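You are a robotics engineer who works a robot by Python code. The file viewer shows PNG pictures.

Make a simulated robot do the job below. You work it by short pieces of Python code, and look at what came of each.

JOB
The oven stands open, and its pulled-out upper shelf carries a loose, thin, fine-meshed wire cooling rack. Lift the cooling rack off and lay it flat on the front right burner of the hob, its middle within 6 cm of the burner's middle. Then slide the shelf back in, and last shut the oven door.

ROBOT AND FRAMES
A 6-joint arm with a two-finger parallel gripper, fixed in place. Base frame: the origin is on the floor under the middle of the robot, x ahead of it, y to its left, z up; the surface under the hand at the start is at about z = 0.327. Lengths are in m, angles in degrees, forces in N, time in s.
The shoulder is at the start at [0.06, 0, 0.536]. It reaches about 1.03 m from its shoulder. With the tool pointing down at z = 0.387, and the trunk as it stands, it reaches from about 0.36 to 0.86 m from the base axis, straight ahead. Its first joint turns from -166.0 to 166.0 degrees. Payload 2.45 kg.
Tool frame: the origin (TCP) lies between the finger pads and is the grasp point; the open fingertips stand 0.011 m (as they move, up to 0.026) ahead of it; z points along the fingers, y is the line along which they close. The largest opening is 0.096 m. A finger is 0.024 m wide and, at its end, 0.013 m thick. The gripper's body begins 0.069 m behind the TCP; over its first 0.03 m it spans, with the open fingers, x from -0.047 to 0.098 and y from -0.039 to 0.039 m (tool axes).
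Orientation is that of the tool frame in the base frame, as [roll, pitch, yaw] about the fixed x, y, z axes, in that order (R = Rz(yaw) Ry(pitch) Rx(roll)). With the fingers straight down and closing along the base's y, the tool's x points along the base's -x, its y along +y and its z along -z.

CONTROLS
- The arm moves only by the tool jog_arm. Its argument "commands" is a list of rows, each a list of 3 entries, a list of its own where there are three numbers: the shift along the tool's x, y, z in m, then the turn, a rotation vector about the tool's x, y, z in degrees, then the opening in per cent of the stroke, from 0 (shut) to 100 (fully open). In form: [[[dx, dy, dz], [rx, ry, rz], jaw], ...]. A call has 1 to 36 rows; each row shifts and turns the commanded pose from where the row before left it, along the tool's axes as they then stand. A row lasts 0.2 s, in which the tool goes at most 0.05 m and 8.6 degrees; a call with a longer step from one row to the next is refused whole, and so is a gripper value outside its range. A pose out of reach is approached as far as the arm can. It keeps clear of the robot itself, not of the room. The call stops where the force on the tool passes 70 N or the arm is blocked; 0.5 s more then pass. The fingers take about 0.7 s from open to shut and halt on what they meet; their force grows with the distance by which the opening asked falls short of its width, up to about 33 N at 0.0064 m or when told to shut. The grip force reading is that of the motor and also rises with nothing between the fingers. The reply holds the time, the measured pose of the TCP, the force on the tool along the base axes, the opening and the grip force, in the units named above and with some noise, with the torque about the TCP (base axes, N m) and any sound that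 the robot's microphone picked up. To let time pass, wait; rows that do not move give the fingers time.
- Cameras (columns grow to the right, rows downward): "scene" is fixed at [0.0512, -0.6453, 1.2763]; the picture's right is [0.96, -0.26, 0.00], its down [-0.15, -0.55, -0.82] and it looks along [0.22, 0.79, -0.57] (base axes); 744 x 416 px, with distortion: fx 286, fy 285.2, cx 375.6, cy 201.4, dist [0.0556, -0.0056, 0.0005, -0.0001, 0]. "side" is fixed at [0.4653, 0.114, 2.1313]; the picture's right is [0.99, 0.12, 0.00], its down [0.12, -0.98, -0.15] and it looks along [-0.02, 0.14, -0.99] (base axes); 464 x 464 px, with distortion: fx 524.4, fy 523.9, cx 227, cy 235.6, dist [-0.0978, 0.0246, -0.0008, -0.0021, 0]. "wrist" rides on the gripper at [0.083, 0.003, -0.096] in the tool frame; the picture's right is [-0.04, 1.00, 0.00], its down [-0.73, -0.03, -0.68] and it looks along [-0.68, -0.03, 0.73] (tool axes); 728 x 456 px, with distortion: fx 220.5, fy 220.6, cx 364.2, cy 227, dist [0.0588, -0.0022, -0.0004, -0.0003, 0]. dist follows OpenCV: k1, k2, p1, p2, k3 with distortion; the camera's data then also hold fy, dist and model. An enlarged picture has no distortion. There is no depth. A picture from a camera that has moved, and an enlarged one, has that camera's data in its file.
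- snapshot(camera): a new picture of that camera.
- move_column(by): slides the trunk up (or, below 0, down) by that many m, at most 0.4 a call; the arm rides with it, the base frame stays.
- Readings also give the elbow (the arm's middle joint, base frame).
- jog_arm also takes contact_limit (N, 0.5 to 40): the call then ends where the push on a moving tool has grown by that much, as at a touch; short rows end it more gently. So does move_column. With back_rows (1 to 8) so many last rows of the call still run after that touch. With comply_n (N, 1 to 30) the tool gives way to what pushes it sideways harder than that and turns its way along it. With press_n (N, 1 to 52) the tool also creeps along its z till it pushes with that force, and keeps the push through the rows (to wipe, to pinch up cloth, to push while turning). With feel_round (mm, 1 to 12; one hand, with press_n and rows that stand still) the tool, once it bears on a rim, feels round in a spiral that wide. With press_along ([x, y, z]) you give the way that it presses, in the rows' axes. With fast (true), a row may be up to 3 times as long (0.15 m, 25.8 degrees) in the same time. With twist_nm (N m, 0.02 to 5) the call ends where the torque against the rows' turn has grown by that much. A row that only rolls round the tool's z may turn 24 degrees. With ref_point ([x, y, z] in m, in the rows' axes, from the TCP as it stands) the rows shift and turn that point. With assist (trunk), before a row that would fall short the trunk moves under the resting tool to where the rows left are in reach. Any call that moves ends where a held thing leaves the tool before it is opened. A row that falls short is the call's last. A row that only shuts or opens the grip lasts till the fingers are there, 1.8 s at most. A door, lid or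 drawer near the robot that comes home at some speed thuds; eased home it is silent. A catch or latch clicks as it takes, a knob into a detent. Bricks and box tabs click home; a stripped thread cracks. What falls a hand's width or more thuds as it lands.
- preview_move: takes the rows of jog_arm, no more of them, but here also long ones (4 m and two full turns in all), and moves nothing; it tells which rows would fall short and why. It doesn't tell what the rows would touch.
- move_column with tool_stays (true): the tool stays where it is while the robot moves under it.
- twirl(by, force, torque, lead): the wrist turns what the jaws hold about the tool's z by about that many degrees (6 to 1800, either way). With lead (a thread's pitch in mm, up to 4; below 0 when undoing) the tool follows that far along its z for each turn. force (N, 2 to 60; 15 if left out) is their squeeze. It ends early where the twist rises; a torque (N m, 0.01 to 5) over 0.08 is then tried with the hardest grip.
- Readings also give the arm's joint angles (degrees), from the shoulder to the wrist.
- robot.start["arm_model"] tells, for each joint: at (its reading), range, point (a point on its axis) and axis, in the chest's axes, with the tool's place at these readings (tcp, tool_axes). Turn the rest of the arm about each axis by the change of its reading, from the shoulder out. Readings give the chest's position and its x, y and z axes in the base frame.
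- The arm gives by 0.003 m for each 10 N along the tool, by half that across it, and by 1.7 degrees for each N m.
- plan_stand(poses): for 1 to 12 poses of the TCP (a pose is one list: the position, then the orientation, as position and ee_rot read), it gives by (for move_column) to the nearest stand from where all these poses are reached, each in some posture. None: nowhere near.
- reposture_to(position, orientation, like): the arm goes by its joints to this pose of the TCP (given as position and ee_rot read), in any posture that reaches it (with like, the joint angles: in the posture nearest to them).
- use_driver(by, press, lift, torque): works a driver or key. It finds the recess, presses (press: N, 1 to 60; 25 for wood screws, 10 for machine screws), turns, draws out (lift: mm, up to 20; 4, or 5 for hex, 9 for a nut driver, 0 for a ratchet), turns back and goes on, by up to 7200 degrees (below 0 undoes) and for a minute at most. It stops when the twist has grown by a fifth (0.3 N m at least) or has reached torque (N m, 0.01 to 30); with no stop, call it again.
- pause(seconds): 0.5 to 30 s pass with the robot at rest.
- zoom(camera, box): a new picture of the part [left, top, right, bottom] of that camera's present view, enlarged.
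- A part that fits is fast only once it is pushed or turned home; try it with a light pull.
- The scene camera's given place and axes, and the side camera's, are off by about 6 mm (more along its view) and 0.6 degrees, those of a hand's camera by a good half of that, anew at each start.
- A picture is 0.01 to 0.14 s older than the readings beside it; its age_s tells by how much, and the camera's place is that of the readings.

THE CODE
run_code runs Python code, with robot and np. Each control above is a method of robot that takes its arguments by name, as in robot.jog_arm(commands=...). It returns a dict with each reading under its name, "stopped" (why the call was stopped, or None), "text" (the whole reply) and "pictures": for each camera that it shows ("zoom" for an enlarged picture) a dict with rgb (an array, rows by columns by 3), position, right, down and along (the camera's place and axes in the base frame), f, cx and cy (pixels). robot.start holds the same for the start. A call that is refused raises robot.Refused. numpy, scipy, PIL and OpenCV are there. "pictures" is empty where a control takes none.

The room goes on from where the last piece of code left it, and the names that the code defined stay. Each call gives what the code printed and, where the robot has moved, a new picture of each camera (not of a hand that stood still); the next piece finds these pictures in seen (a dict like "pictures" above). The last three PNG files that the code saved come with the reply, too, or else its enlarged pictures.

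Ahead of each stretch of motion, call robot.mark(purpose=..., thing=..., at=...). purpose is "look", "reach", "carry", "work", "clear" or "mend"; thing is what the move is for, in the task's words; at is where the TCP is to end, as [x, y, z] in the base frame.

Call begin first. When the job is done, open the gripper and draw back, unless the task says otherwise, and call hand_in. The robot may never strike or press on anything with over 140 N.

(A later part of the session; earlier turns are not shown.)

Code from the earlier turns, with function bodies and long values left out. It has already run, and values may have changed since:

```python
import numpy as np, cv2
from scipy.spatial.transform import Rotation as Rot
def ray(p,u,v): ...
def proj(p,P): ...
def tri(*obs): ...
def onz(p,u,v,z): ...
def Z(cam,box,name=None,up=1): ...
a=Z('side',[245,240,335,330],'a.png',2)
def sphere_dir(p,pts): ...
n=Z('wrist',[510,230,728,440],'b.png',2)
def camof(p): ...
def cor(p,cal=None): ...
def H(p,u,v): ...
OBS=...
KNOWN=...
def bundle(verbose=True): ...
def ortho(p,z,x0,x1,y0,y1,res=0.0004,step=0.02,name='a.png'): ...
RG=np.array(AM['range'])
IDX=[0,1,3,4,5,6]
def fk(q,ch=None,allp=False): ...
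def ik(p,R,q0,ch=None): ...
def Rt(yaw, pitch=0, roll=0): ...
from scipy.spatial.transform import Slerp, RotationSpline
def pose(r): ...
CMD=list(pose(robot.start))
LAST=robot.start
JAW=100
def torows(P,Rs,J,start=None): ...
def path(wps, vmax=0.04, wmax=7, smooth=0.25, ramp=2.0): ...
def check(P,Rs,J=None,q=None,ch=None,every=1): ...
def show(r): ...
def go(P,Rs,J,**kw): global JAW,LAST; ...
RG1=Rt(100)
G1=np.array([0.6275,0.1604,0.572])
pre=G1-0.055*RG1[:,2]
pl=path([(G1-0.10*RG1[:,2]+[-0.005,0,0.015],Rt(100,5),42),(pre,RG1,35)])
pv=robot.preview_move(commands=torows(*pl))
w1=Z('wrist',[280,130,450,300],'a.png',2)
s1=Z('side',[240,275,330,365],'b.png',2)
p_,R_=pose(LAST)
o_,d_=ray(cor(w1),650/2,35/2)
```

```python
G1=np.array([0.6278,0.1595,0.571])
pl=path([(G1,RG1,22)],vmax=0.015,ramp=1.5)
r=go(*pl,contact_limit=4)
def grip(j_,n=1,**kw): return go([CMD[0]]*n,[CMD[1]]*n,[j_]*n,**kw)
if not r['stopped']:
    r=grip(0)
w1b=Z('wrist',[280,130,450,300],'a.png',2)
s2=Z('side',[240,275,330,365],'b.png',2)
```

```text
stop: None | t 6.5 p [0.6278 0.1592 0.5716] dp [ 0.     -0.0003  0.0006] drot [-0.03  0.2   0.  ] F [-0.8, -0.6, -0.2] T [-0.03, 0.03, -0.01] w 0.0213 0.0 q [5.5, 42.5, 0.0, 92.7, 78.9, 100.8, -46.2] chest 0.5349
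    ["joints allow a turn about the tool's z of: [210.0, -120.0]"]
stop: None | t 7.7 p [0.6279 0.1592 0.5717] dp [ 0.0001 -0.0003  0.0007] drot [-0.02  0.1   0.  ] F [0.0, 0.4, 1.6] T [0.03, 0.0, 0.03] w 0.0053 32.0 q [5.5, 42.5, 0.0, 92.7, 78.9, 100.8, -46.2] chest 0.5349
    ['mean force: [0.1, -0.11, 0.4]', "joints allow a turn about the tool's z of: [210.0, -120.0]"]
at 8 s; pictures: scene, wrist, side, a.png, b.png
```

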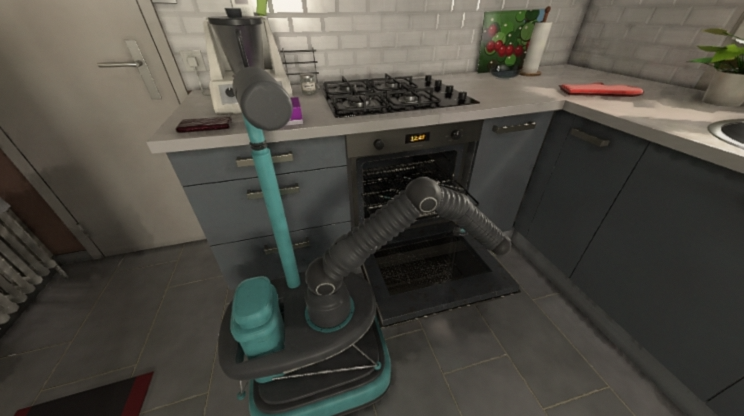

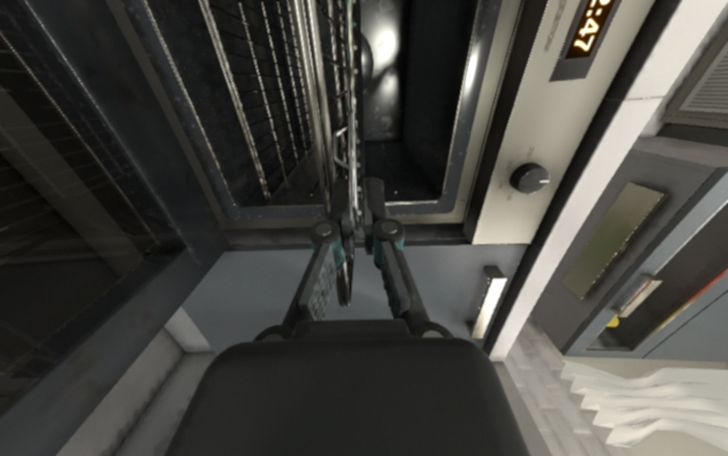

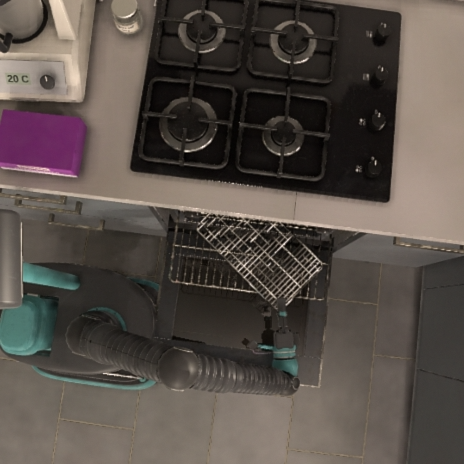

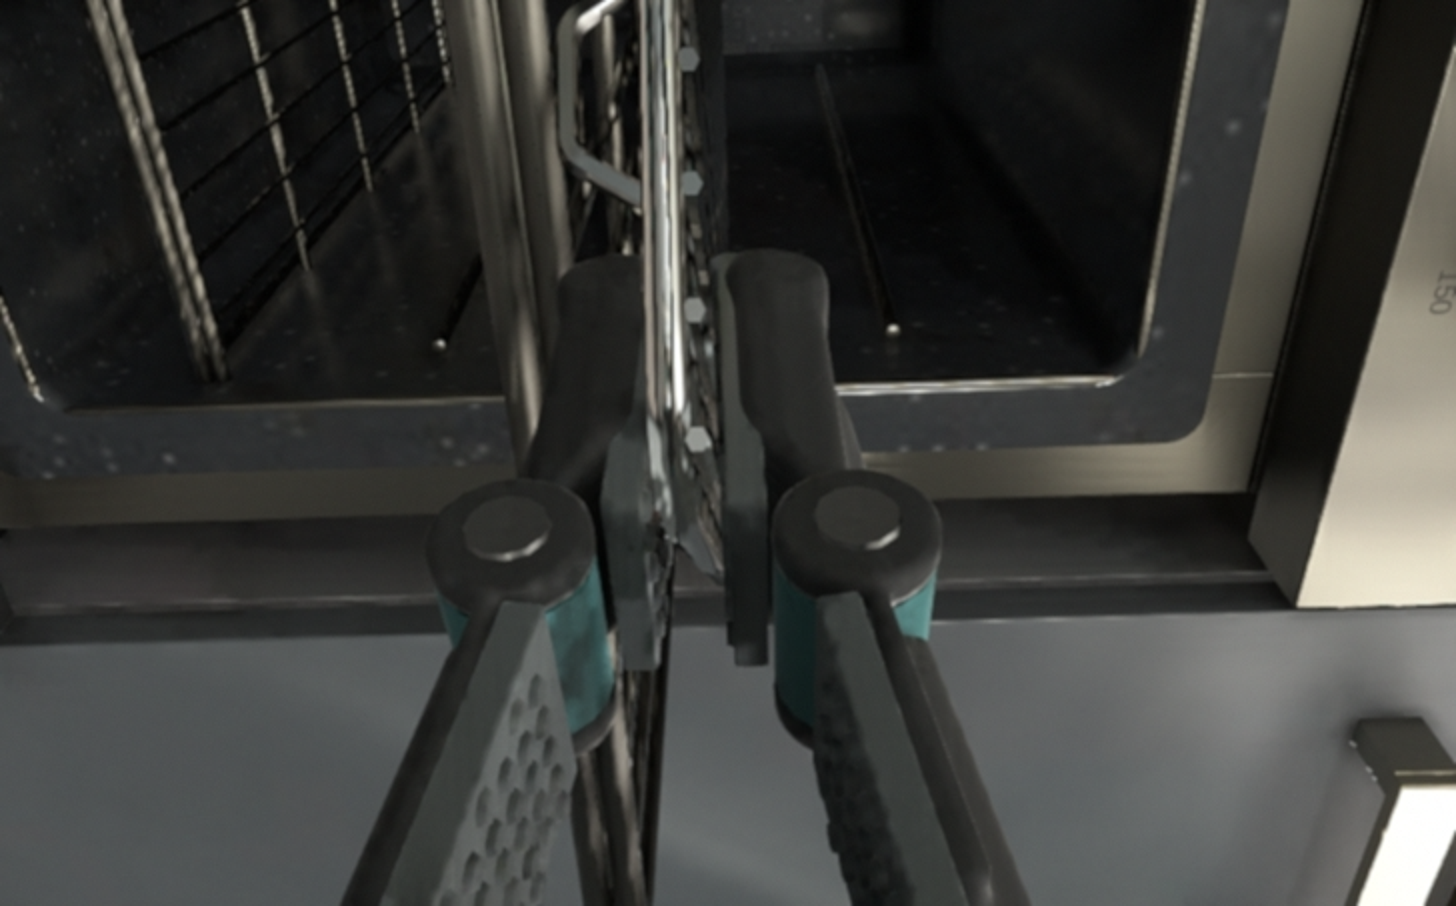

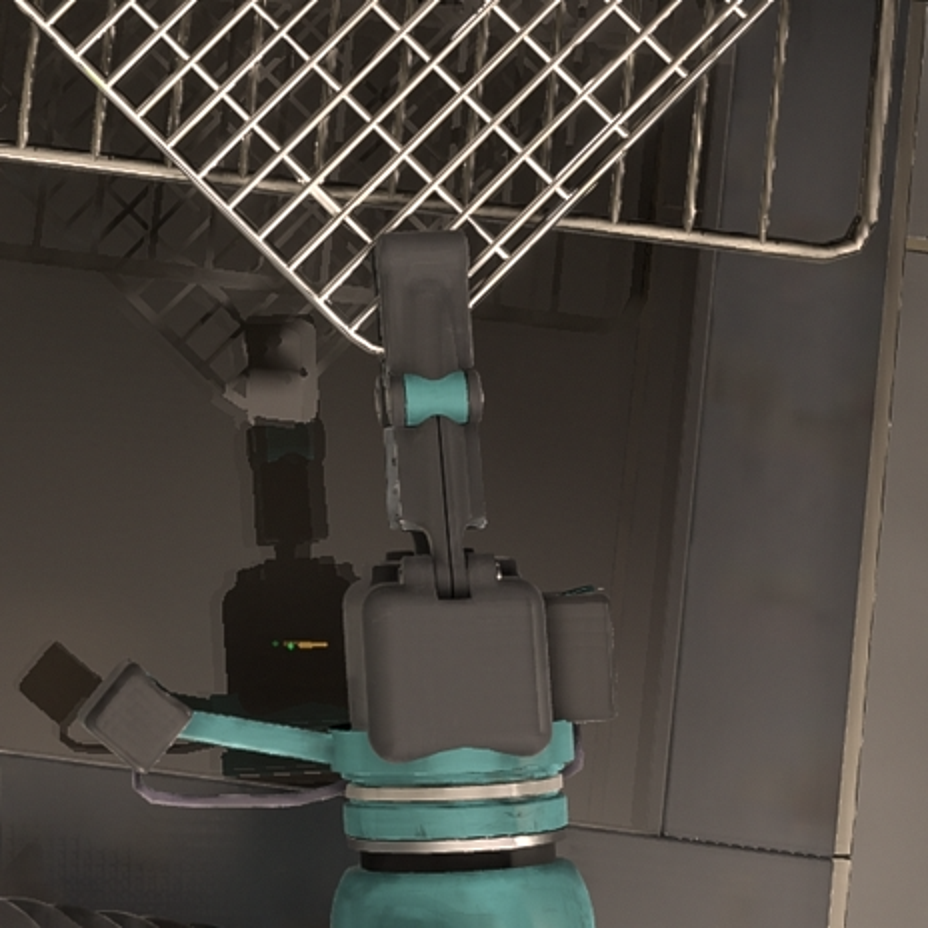

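```python
C0=np.array([0.5415,0.3275,0.571])
BUR=np.array([0.5517,0.5600,0.956])
Cl=RG1.T@(C0-G1)
RP=Rt(100-52.1);GP=BUR+[0,0,0.003]-RP@Cl
print(Cl,GP)
robot.mark(purpose='carry',thing='cooling rack',at=GP.tolist())
pl=path([(G1+[0,-0.004,0.05],Rt(100,-1),0)],vmax=0.014,ramp=2)
r=go(*pl)
w3=Z('wrist',[220,0,520,280],'a.png',2)
s3=Z('side',[170,190,340,360],'b.png',2)
c3_=Z('scene',[335,140,515,240],'c.png',2)
```

```text
[0.0558 0.     0.1804] [0.4721 0.3887 0.959 ]
stop: None | t 9.2 p [0.6293 0.156  0.6214] dp [0.0015 0.0005 0.0004] drot [-0.14 -0.33 -0.  ] F [0.1, 0.1, -3.2] T [-0.51, -0.26, 0.02] w 0.0053 31.9 q [5.9, 38.7, 0.0, 91.6, 80.3, 102.6, -41.5] chest 0.5348
    ["joints allow a turn about the tool's z of: [210.0, -130.0]"]
at 9 s; pictures: scene, wrist, side, a.png, b.png, c.png
```

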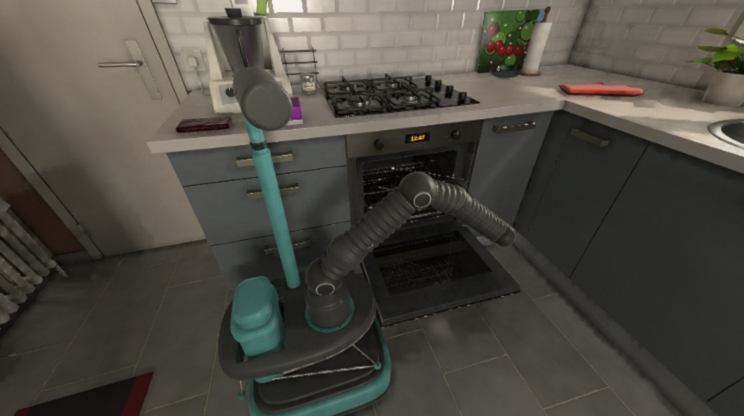

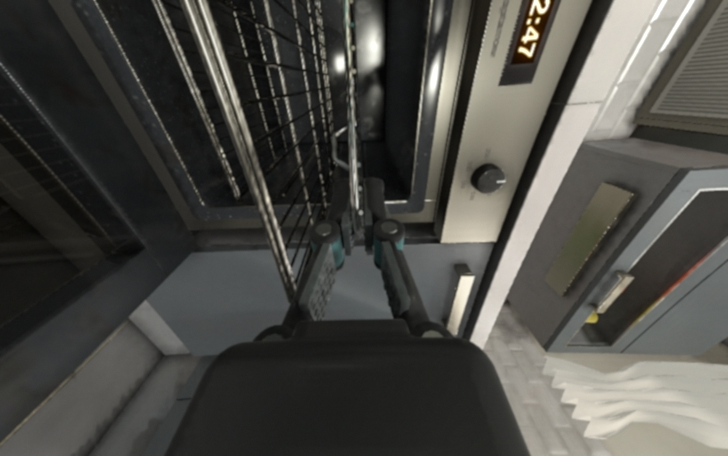

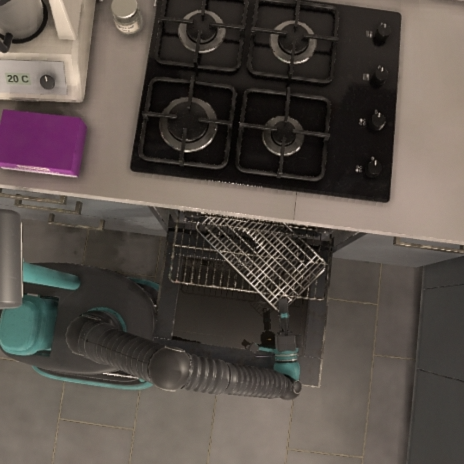

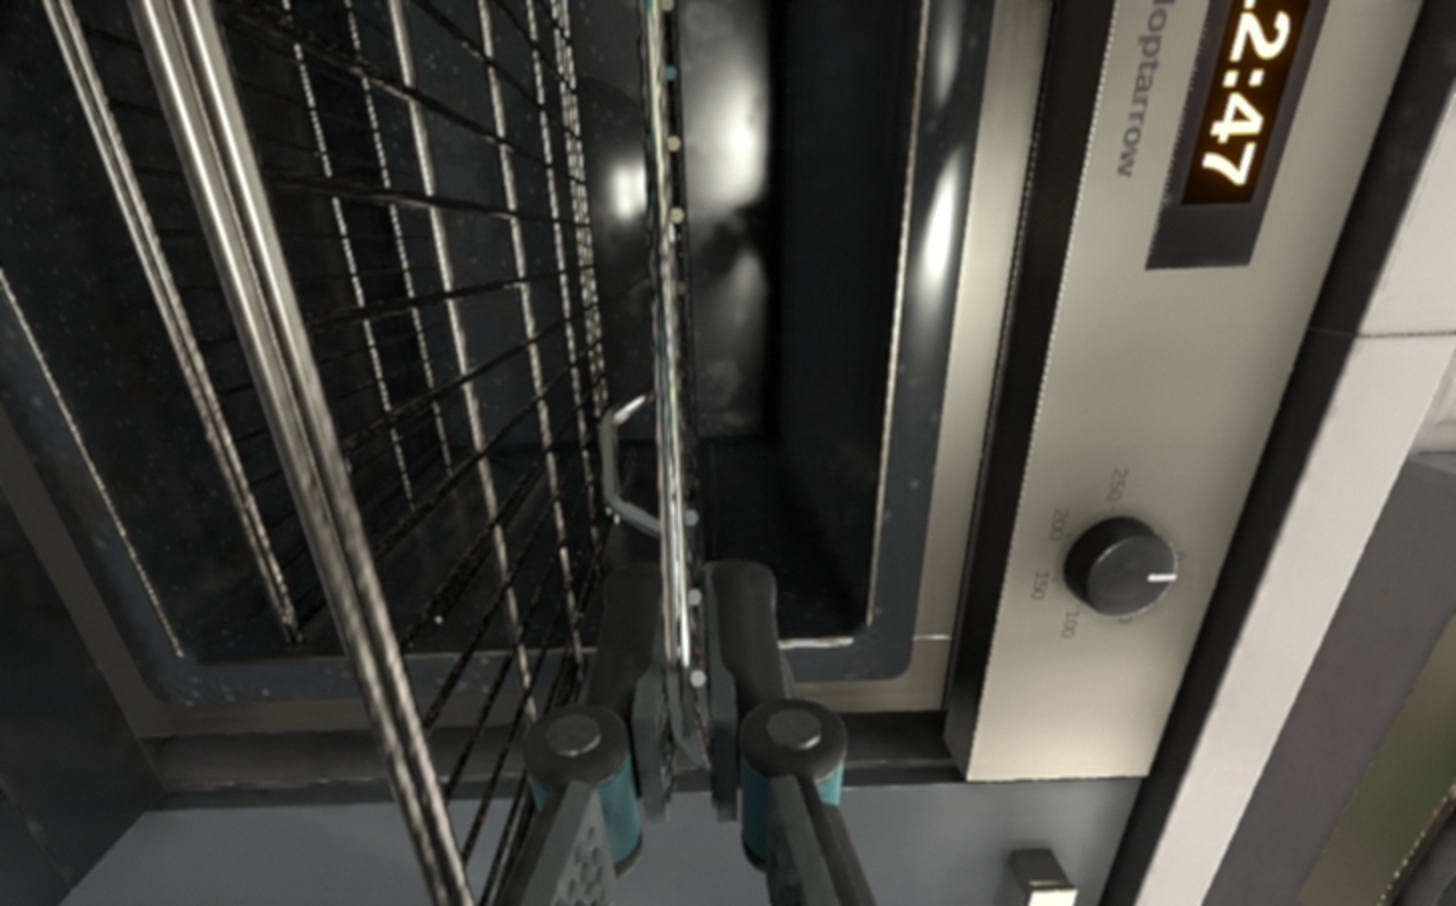

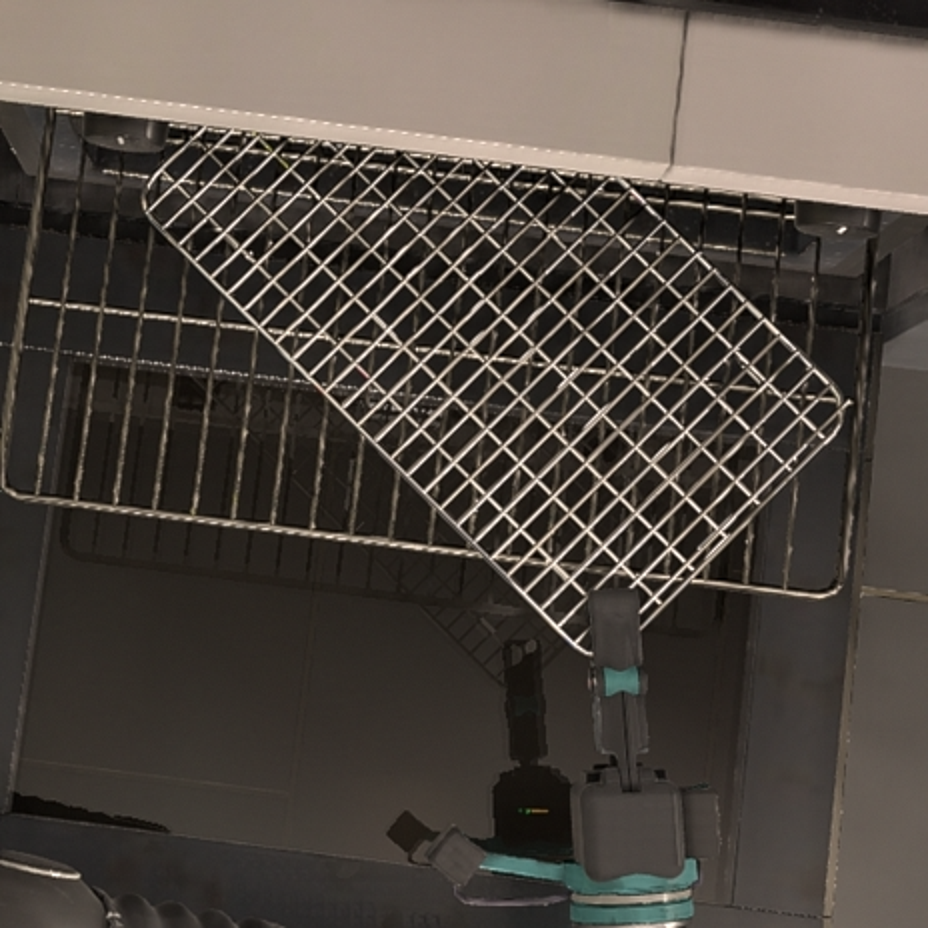

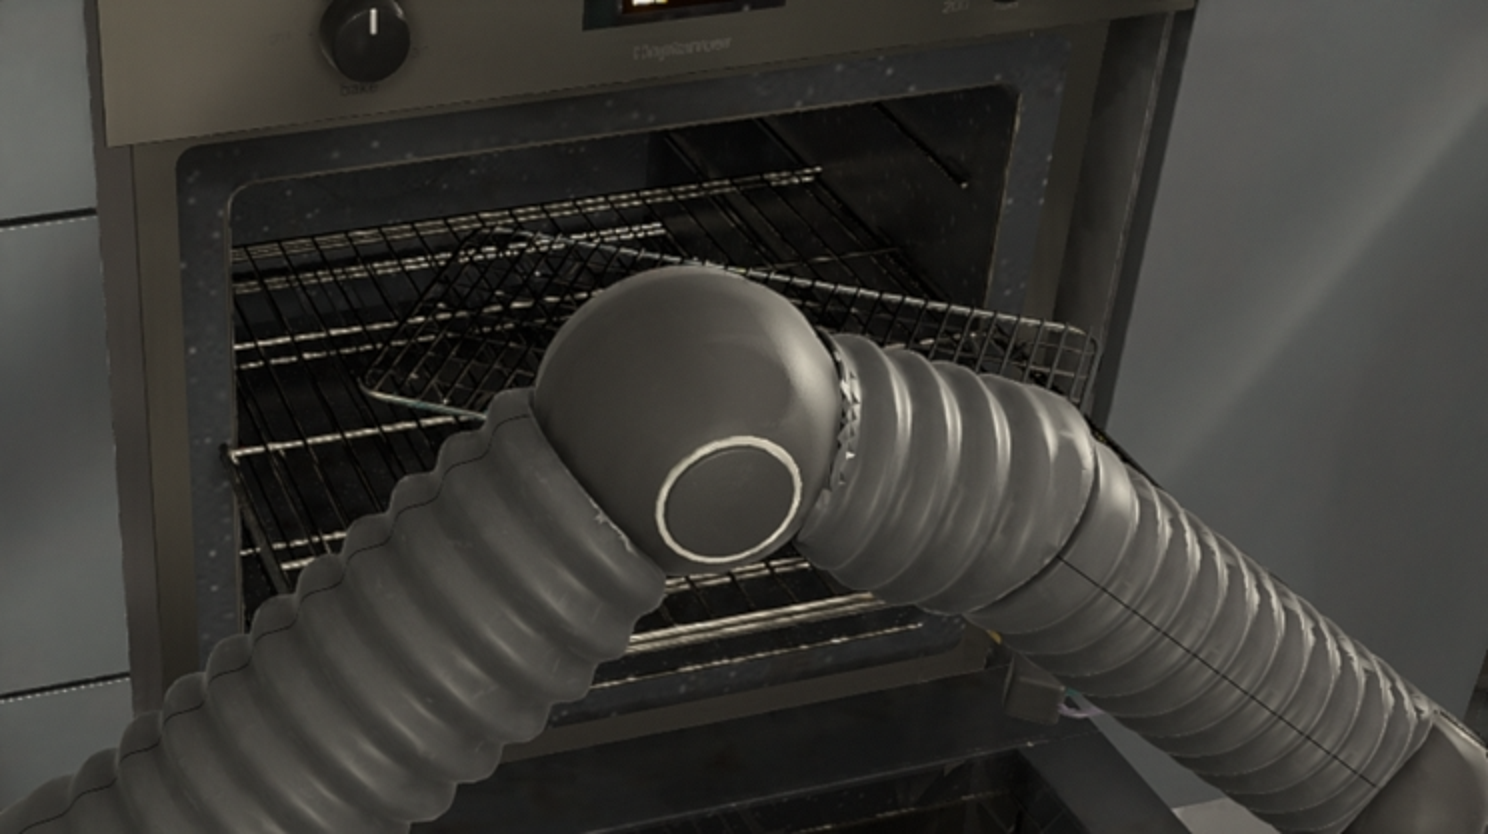

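```python
print('left corner now',tri(H(cor(s3),143,205),H(cor(c3_),361,385)),'right',tri(H(cor(s3),851,402),H(cor(c3_),1090,331)))
u0=np.array([0.789,-0.614,0]);v0=np.array([0.614,0.789,0])
CORN=np.array([RG1.T@(C0+su*0.172*u0+sv*0.1*v0-G1) for su in(-1,1) for sv in(-1,1)])
FEET=np.array([RG1.T@(C0+su*0.1225*u0+sv*0.0744*v0-G1) for su in(-1,1) for sv in(-1,1)])
for yaw in (48,52,56,60):
    RP=Rt(yaw);GP=BUR+[0,0,0.003]-RP@Cl
    print(yaw,GP,[(GP+RP@f_)[:2].round(3) for f_ in FEET])
    for dd in ([0,0,0.055],[0,0,0],-0.06*RP[:,2]):
        print('   ',ik(GP+dd,RP,[-35,-10,0,100,90,25,0])[0].round(1))
YP=56
RP=Rt(YP);GP=BUR+[0,0,0.003]-RP@Cl
RPc=Rt(YP,-1.2,0.4)
pl=path([([0.58,-0.075,0.655],Rt(78,-1.2,0.4),0),([0.53,-0.075,1.015],Rt(66,-1.2,0.4),0),([GP[0],GP[1]-0.02,1.012],RPc,0),([GP[0],GP[1],0.992],RPc,0)],vmax=0.036,ramp=2.5)
print(len(pl[0]))
check(*pl,every=2)
for p,R in zip(pl[0],pl[1]):
    cc=p+CORN@R.T;print(cc[:,1].max().round(3),cc[:,2].min().round(3),cc[:,0].min().round(3),cc[:,0].max().round(3),end=' | ')
```

```text
left corner now (array([0.3485, 0.3557, 0.6188]), [0.0015, 0.0015]) right (array([0.7393, 0.2967, 0.6198]), [0.0012, 0.0012])
48 [0.4724 0.3886 0.959 ] [array([0.477, 0.682]), array([0.626, 0.683]), array([0.478, 0.437]), array([0.626, 0.438])]
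    [-40.4 -10.4   0.   97.   66.3   8.3  24. ]
    [-40.4 -11.1   0.  105.8 121.9   9.  -32.2]
    [-38.8 -19.3   0.  112.6 109.4   9.8 -19.6]
52 [0.4846 0.3835 0.959 ] [array([0.469, 0.677]), array([0.617, 0.687]), array([0.486, 0.433]), array([0.635, 0.443])]
    [-36.   -9.1   0.   95.8  78.7  16.3  11.7]
    [-36.   -9.8   0.  104.6 106.6  16.7 -17.2]
    [-32.8 -17.7   0.  111.3 100.4  19.5 -11. ]
56 [0.4971 0.3792 0.959 ] [array([0.461, 0.671]), array([0.608, 0.692]), array([0.495, 0.428]), array([0.643, 0.449])]
    [-32.   -7.3   0.   94.1  82.9  24.2   7.8]
    [-32.   -7.9   0.  102.9 101.1  24.4 -12.2]
    [-27.6 -15.4   0.  109.5  97.6  28.7  -8.6]
60 [0.5098 0.3758 0.959 ] [array([0.453, 0.664]), array([0.599, 0.695]), array([0.505, 0.425]), array([0.65 , 0.456])]
    [-28.5  -5.    0.   91.9  84.9  31.6   6. ]
    [-28.5  -5.7   0.  100.7  98.2  31.8  -9.6]
    [-23.2 -12.5   0.  107.1  96.1  37.1  -7.6]
33
0 [0.626 0.149 0.622] [  7.  38.  93.  80. 103. -42.] dq 1.0 el [ 0.35 -0.03  0.84] wr [ 0.66 -0.07  0.62]  
2 [0.616 0.097 0.63 ] [ 12.  35.  97.  79. 103. -43.] dq 4.0 el [ 0.33 -0.06  0.85] wr [ 0.63 -0.12  0.63]  
4 [0.602 0.029 0.64 ] [ 20.  32. 100.  79. 104. -44.] dq 4.0 el [ 0.3  -0.09  0.87] wr [ 0.59 -0.19  0.64]  
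6 [ 0.588 -0.038  0.65 ] [ 28.  30. 102.  78. 105. -43.] dq 4.0 el [ 0.28 -0.11  0.87] wr [ 0.55 -0.26  0.65]  
8 [ 0.576 -0.074  0.688] [ 32.  26. 102.  79. 106. -39.] dq 3.0 el [ 0.25 -0.12  0.89] wr [ 0.53 -0.29  0.68]  
10 [ 0.566 -0.075  0.757] [ 33.  20. 100.  82. 106. -31.] dq 4.0 el [ 0.21 -0.1   0.91] wr [ 0.51 -0.29  0.75]  
12 [ 0.556 -0.075  0.826] [ 34.  15.  97.  85. 105. -22.] dq 5.0 el [ 0.18 -0.08  0.93] wr [ 0.49 -0.29  0.82]  
14 [ 0.547 -0.075  0.895] [ 35.  10.  92.  88. 105. -13.] dq 5.0 el [ 0.16 -0.07  0.94] wr [ 0.47 -0.28  0.89]  
16 [ 0.537 -0.075  0.964] [ 36.   8.  86.  90. 103.  -3.] dq 5.0 el [ 0.14 -0.06  0.94] wr [ 0.45 -0.28  0.96]  
18 [ 0.529 -0.052  1.011] [ 34.   4.  83.  92. 100.   4.] dq 3.0 el [ 0.12 -0.04  0.95] wr [ 0.44 -0.25  1.01]  
20 [0.523 0.014 1.014] [27. -2. 89. 91. 91.  3.] dq 5.0 el [ 0.09 -0.01  0.95] wr [ 0.43 -0.19  1.01]  
22 [0.518 0.084 1.014] [18. -7. 94. 91. 80.  3.] dq 6.0 el [0.05 0.   0.95] wr [ 0.42 -0.11  1.01]  
24 [0.513 0.153 1.013] [  7. -10.  98.  90.  67.   3.] dq 6.0 el [0.03 0.   0.95] wr [ 0.4  -0.04  1.01]  
26 [0.507 0.223 1.013] [ -6. -12.  99.  89.  54.   3.] dq 7.0 el [ 0.01 -0.    0.95] wr [0.39 0.03 1.01]  
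28 [0.502 0.293 1.012] [-18. -11.  99.  89.  39.   3.] dq 7.0 el [ 0.02 -0.01  0.95] wr [0.38 0.11 1.01]  
30 [0.498 0.357 1.004] [-29.  -9.  98.  90.  27.   1.] dq 5.0 el [ 0.04 -0.01  0.95] wr [0.37 0.17 1.  ]  
32 [0.497 0.379 0.992] [-32.  -8.  99.  95.  24.  -4.] dq 2.0 el [ 0.05 -0.01  0.95] wr [0.37 0.2  0.99]  
0.503 0.622 0.345 0.739 | 0.488 0.625 0.348 0.739 | 0.463 0.629 0.353 0.74 | 0.436 0.634 0.358 0.74 | 0.407 0.639 0.365 0.739 | 0.377 0.644 0.373 0.739 | 0.347 0.65 0.381 0.737 | 0.324 0.663 0.387 0.735 | 0.313 0.687 0.391 0.733 | 0.312 0.722 0.392 0.73 | 0.312 0.757 0.393 0.727 | 0.312 0.791 0.395 0.723 | 0.312 0.826 0.396 0.72 | 0.311 0.86 0.397 0.717 | 0.31 0.895 0.399 0.713 | 0.31 0.93 0.4 0.71 | 0.309 0.964 0.402 0.706 | 0.312 0.994 0.403 0.703 | 0.329 1.011 0.405 0.7 | 0.359 1.014 0.407 0.698 | 0.393 1.014 0.409 0.696 | 0.427 1.014 0.411 0.694 | 0.461 1.014 0.412 0.692 | 0.495 1.013 0.414 0.69 | 0.528 1.013 0.416 0.688 | 0.561 1.013 0.418 0.686 | 0.594 1.013 0.42 0.684 | 0.628 1.013 0.422 0.681 | 0.662 1.012 0.425 0.679 | 0.694 1.011 0.426 0.677 | 0.723 1.004 0.428 0.676 | 0.739 0.996 0.428 0.675 | 0.744 0.992 0.428 0.675 |
at 9 s; pictures: none, as the robot has not moved
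```

```python
YP=53
RP=Rt(YP);GP=BUR+[0,0,0.003]-RP@Cl
RPc=Rt(YP,-1.5,0.2)
pl=path([([0.58,-0.075,0.655],Rt(78,-1.5,0.2),0),([0.53,-0.075,1.015],Rt(66,-1.5,0.2),0),([GP[0],GP[1]-0.02,1.012],RPc,0),([GP[0],GP[1],0.988],RPc,0)],vmax=0.036,ramp=2.5)
print(len(pl[0]),robot.preview_move(commands=torows(*pl))['text'])
robot.mark(purpose='carry',thing='cooling rack',at=GP.tolist())
r=go(*pl)
w4=Z('wrist',[220,0,520,280],'a.png',2)
s4=Z('side',[160,20,400,260],'b.png',2)
c4=Z('scene',[350,60,480,133],'c.png',2)
```

```text
33 every row is in reach
stop: None | t 16.4 p [0.4882 0.3824 0.9855] dp [ 0.0005  0.0001 -0.0025] drot [-0.06  0.42  0.1 ] F [0.1, 1.0, -3.1] T [-0.53, 0.2, -0.05] w 0.0053 32.3 q [-34.9, -9.1, 0.0, 100.8, 99.1, 18.4, -8.7] chest 0.5349
    ["joints allow a turn about the tool's z of: [180.0, -160.0]"]
at 16 s; pictures: scene, wrist, side, a.png, b.png, c.png
```

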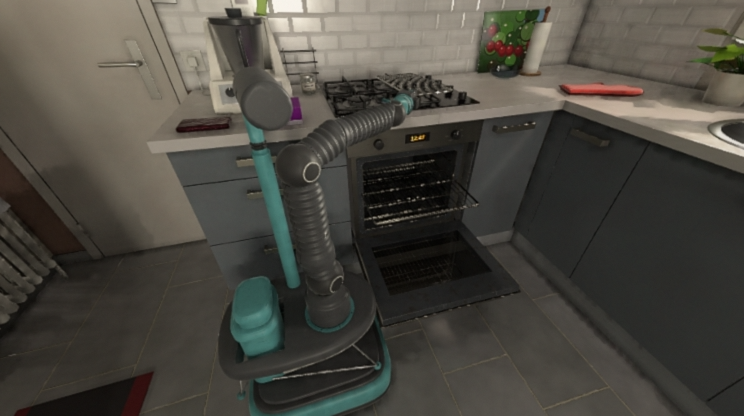

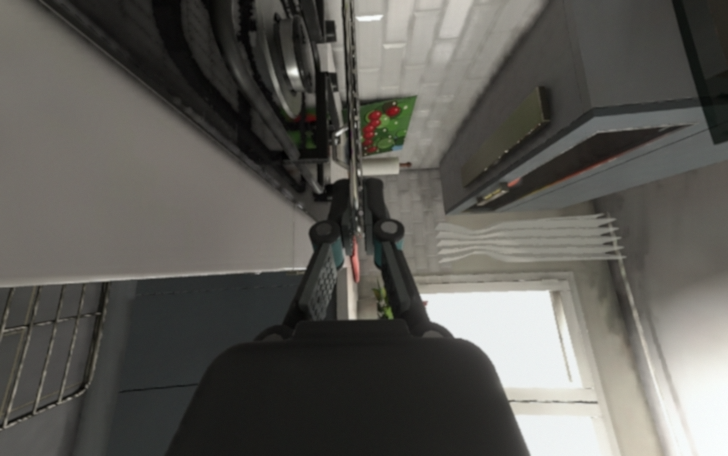

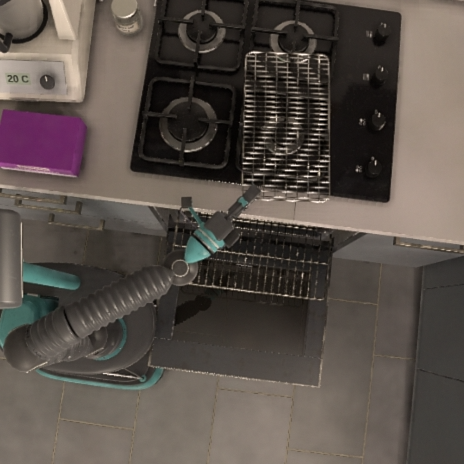

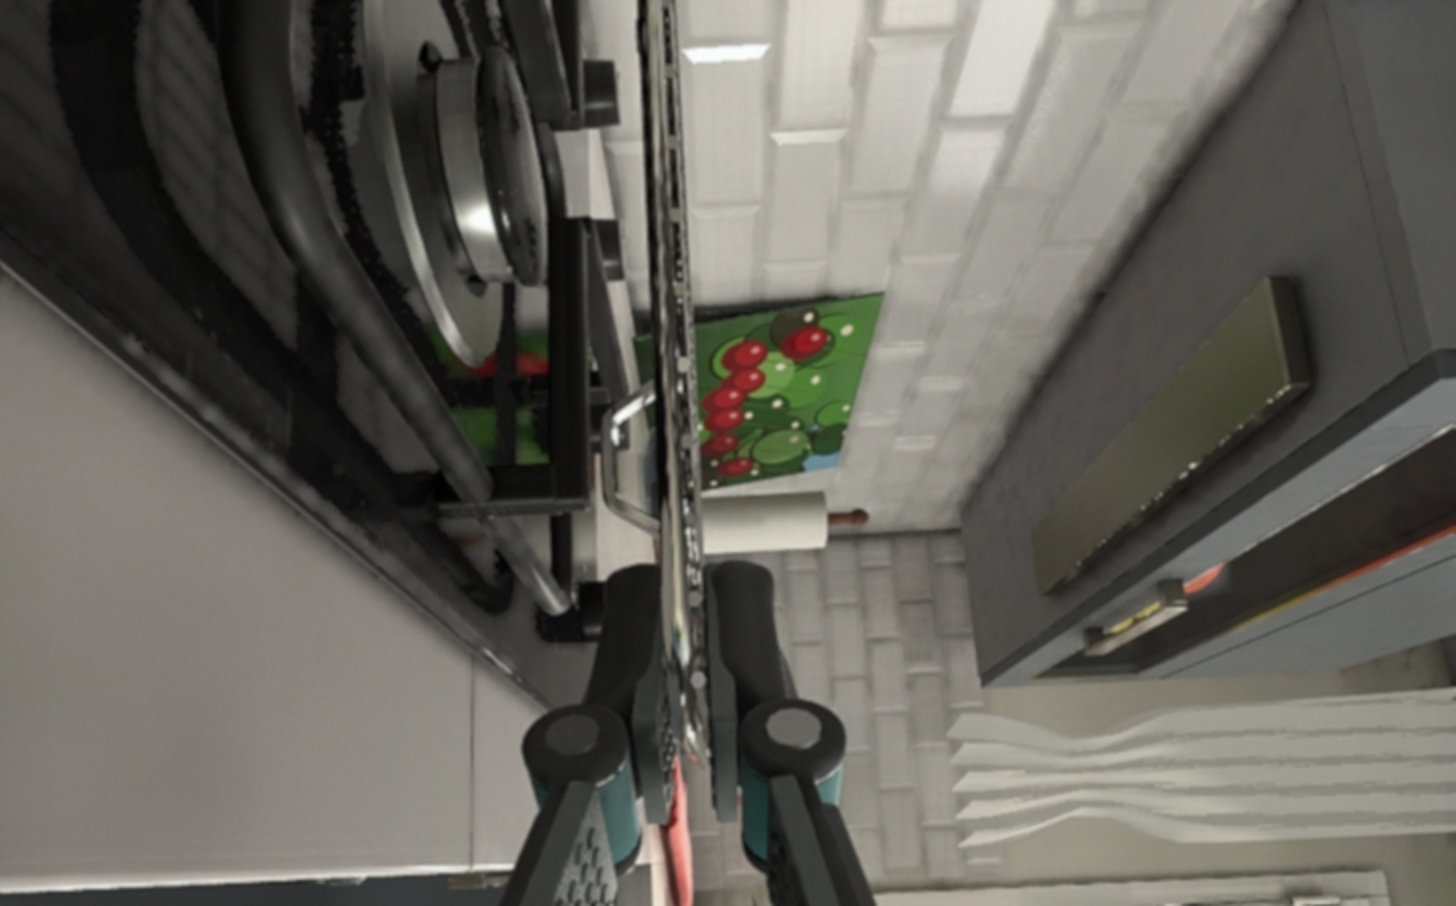

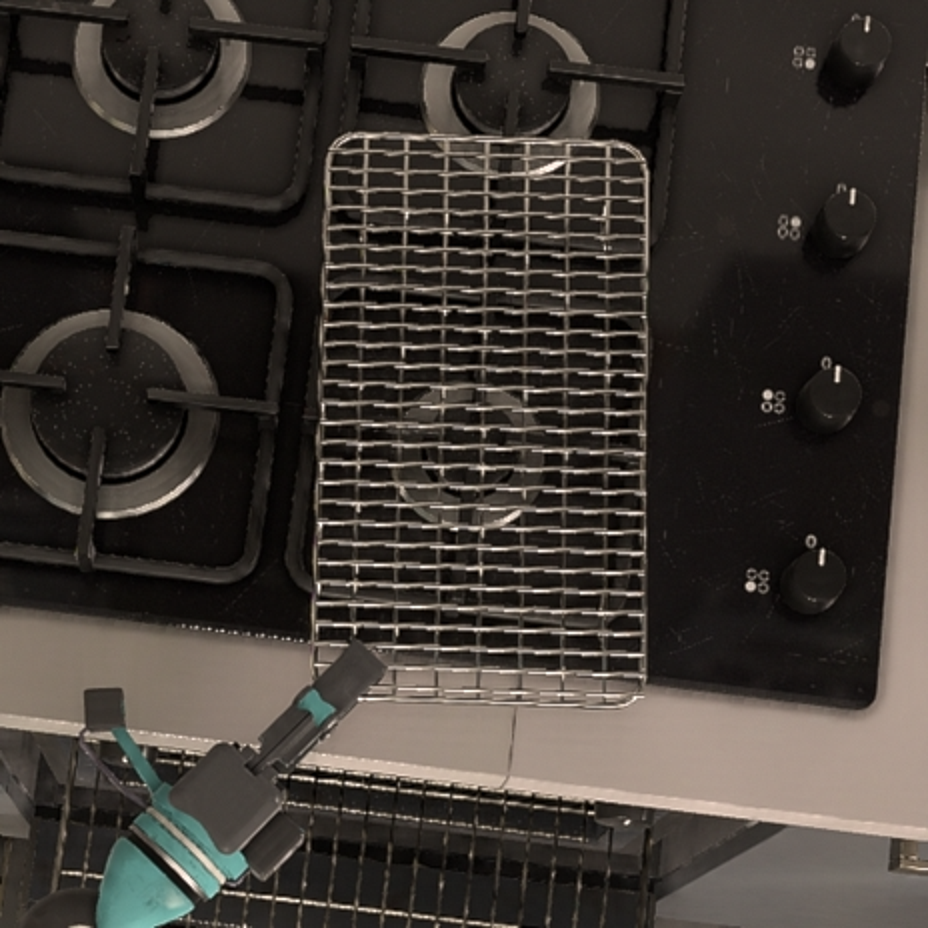

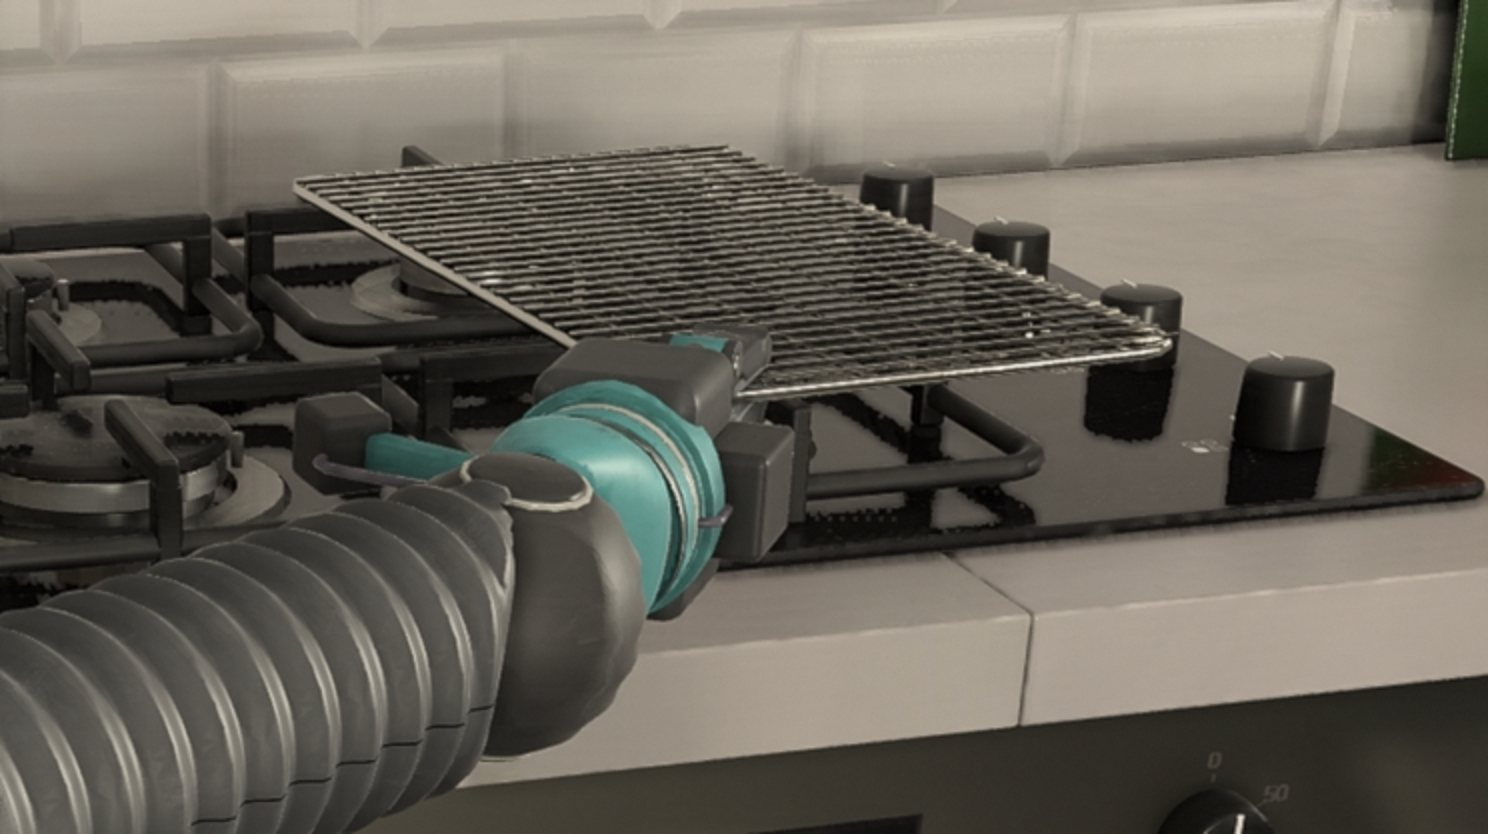

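```python
cs=[onz(cor(s4),u/2,v/2,0.985) for u,v in ((333,140),(642,150),(640,701))]
print(cs,(cs[0]+cs[2])/2)
print(tri(H(cor(s4),333,140),H(cor(c4),296,183)),tri(H(cor(s4),640,701),H(cor(c4),1168,349)))
pl=path([([GP[0],GP[1],0.956],Rt(YP,-1.0,0),0)],vmax=0.003,ramp=1)
r=go(*pl,contact_limit=2.0)
w5=Z('wrist',[270,0,470,240],'a.png',2)
c5=Z('scene',[350,60,480,133],'c.png',2)
```

```text
[array([0.4415, 0.7261, 0.985 ]), array([0.6322, 0.7434, 0.985 ]), array([0.6641, 0.3961, 0.985 ])] [0.5528 0.5611 0.985 ]
(array([0.4421, 0.7266, 0.9838]), [0.001, 0.001]) (array([0.6632, 0.398 , 0.9812]), [0.0015, 0.0015])
stop: stopped in row 12: the force on the tool changed by as much as was asked; the commanded pose now lies on the row's line, as far along as the tool got | t 19.3 p [0.4871 0.3812 0.9586] dp [0. 0. 0.] drot [0. 0. 0.] F [-1.3, -1.0, -0.3] T [-0.26, 0.04, -0.06] w 0.0053 31.7 q [-34.9, -9.4, 0.0, 105.2, 111.8, 19.4, -22.3] chest 0.5349
    ["joints allow a turn about the tool's z of: [190.0, -150.0]", "stopped in row 12: the force on the tool changed by as much as was asked; the commanded pose now lies on the row's line, as far along as the tool got"]
at 19 s; pictures: scene, wrist, side, a.png, c.png
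```

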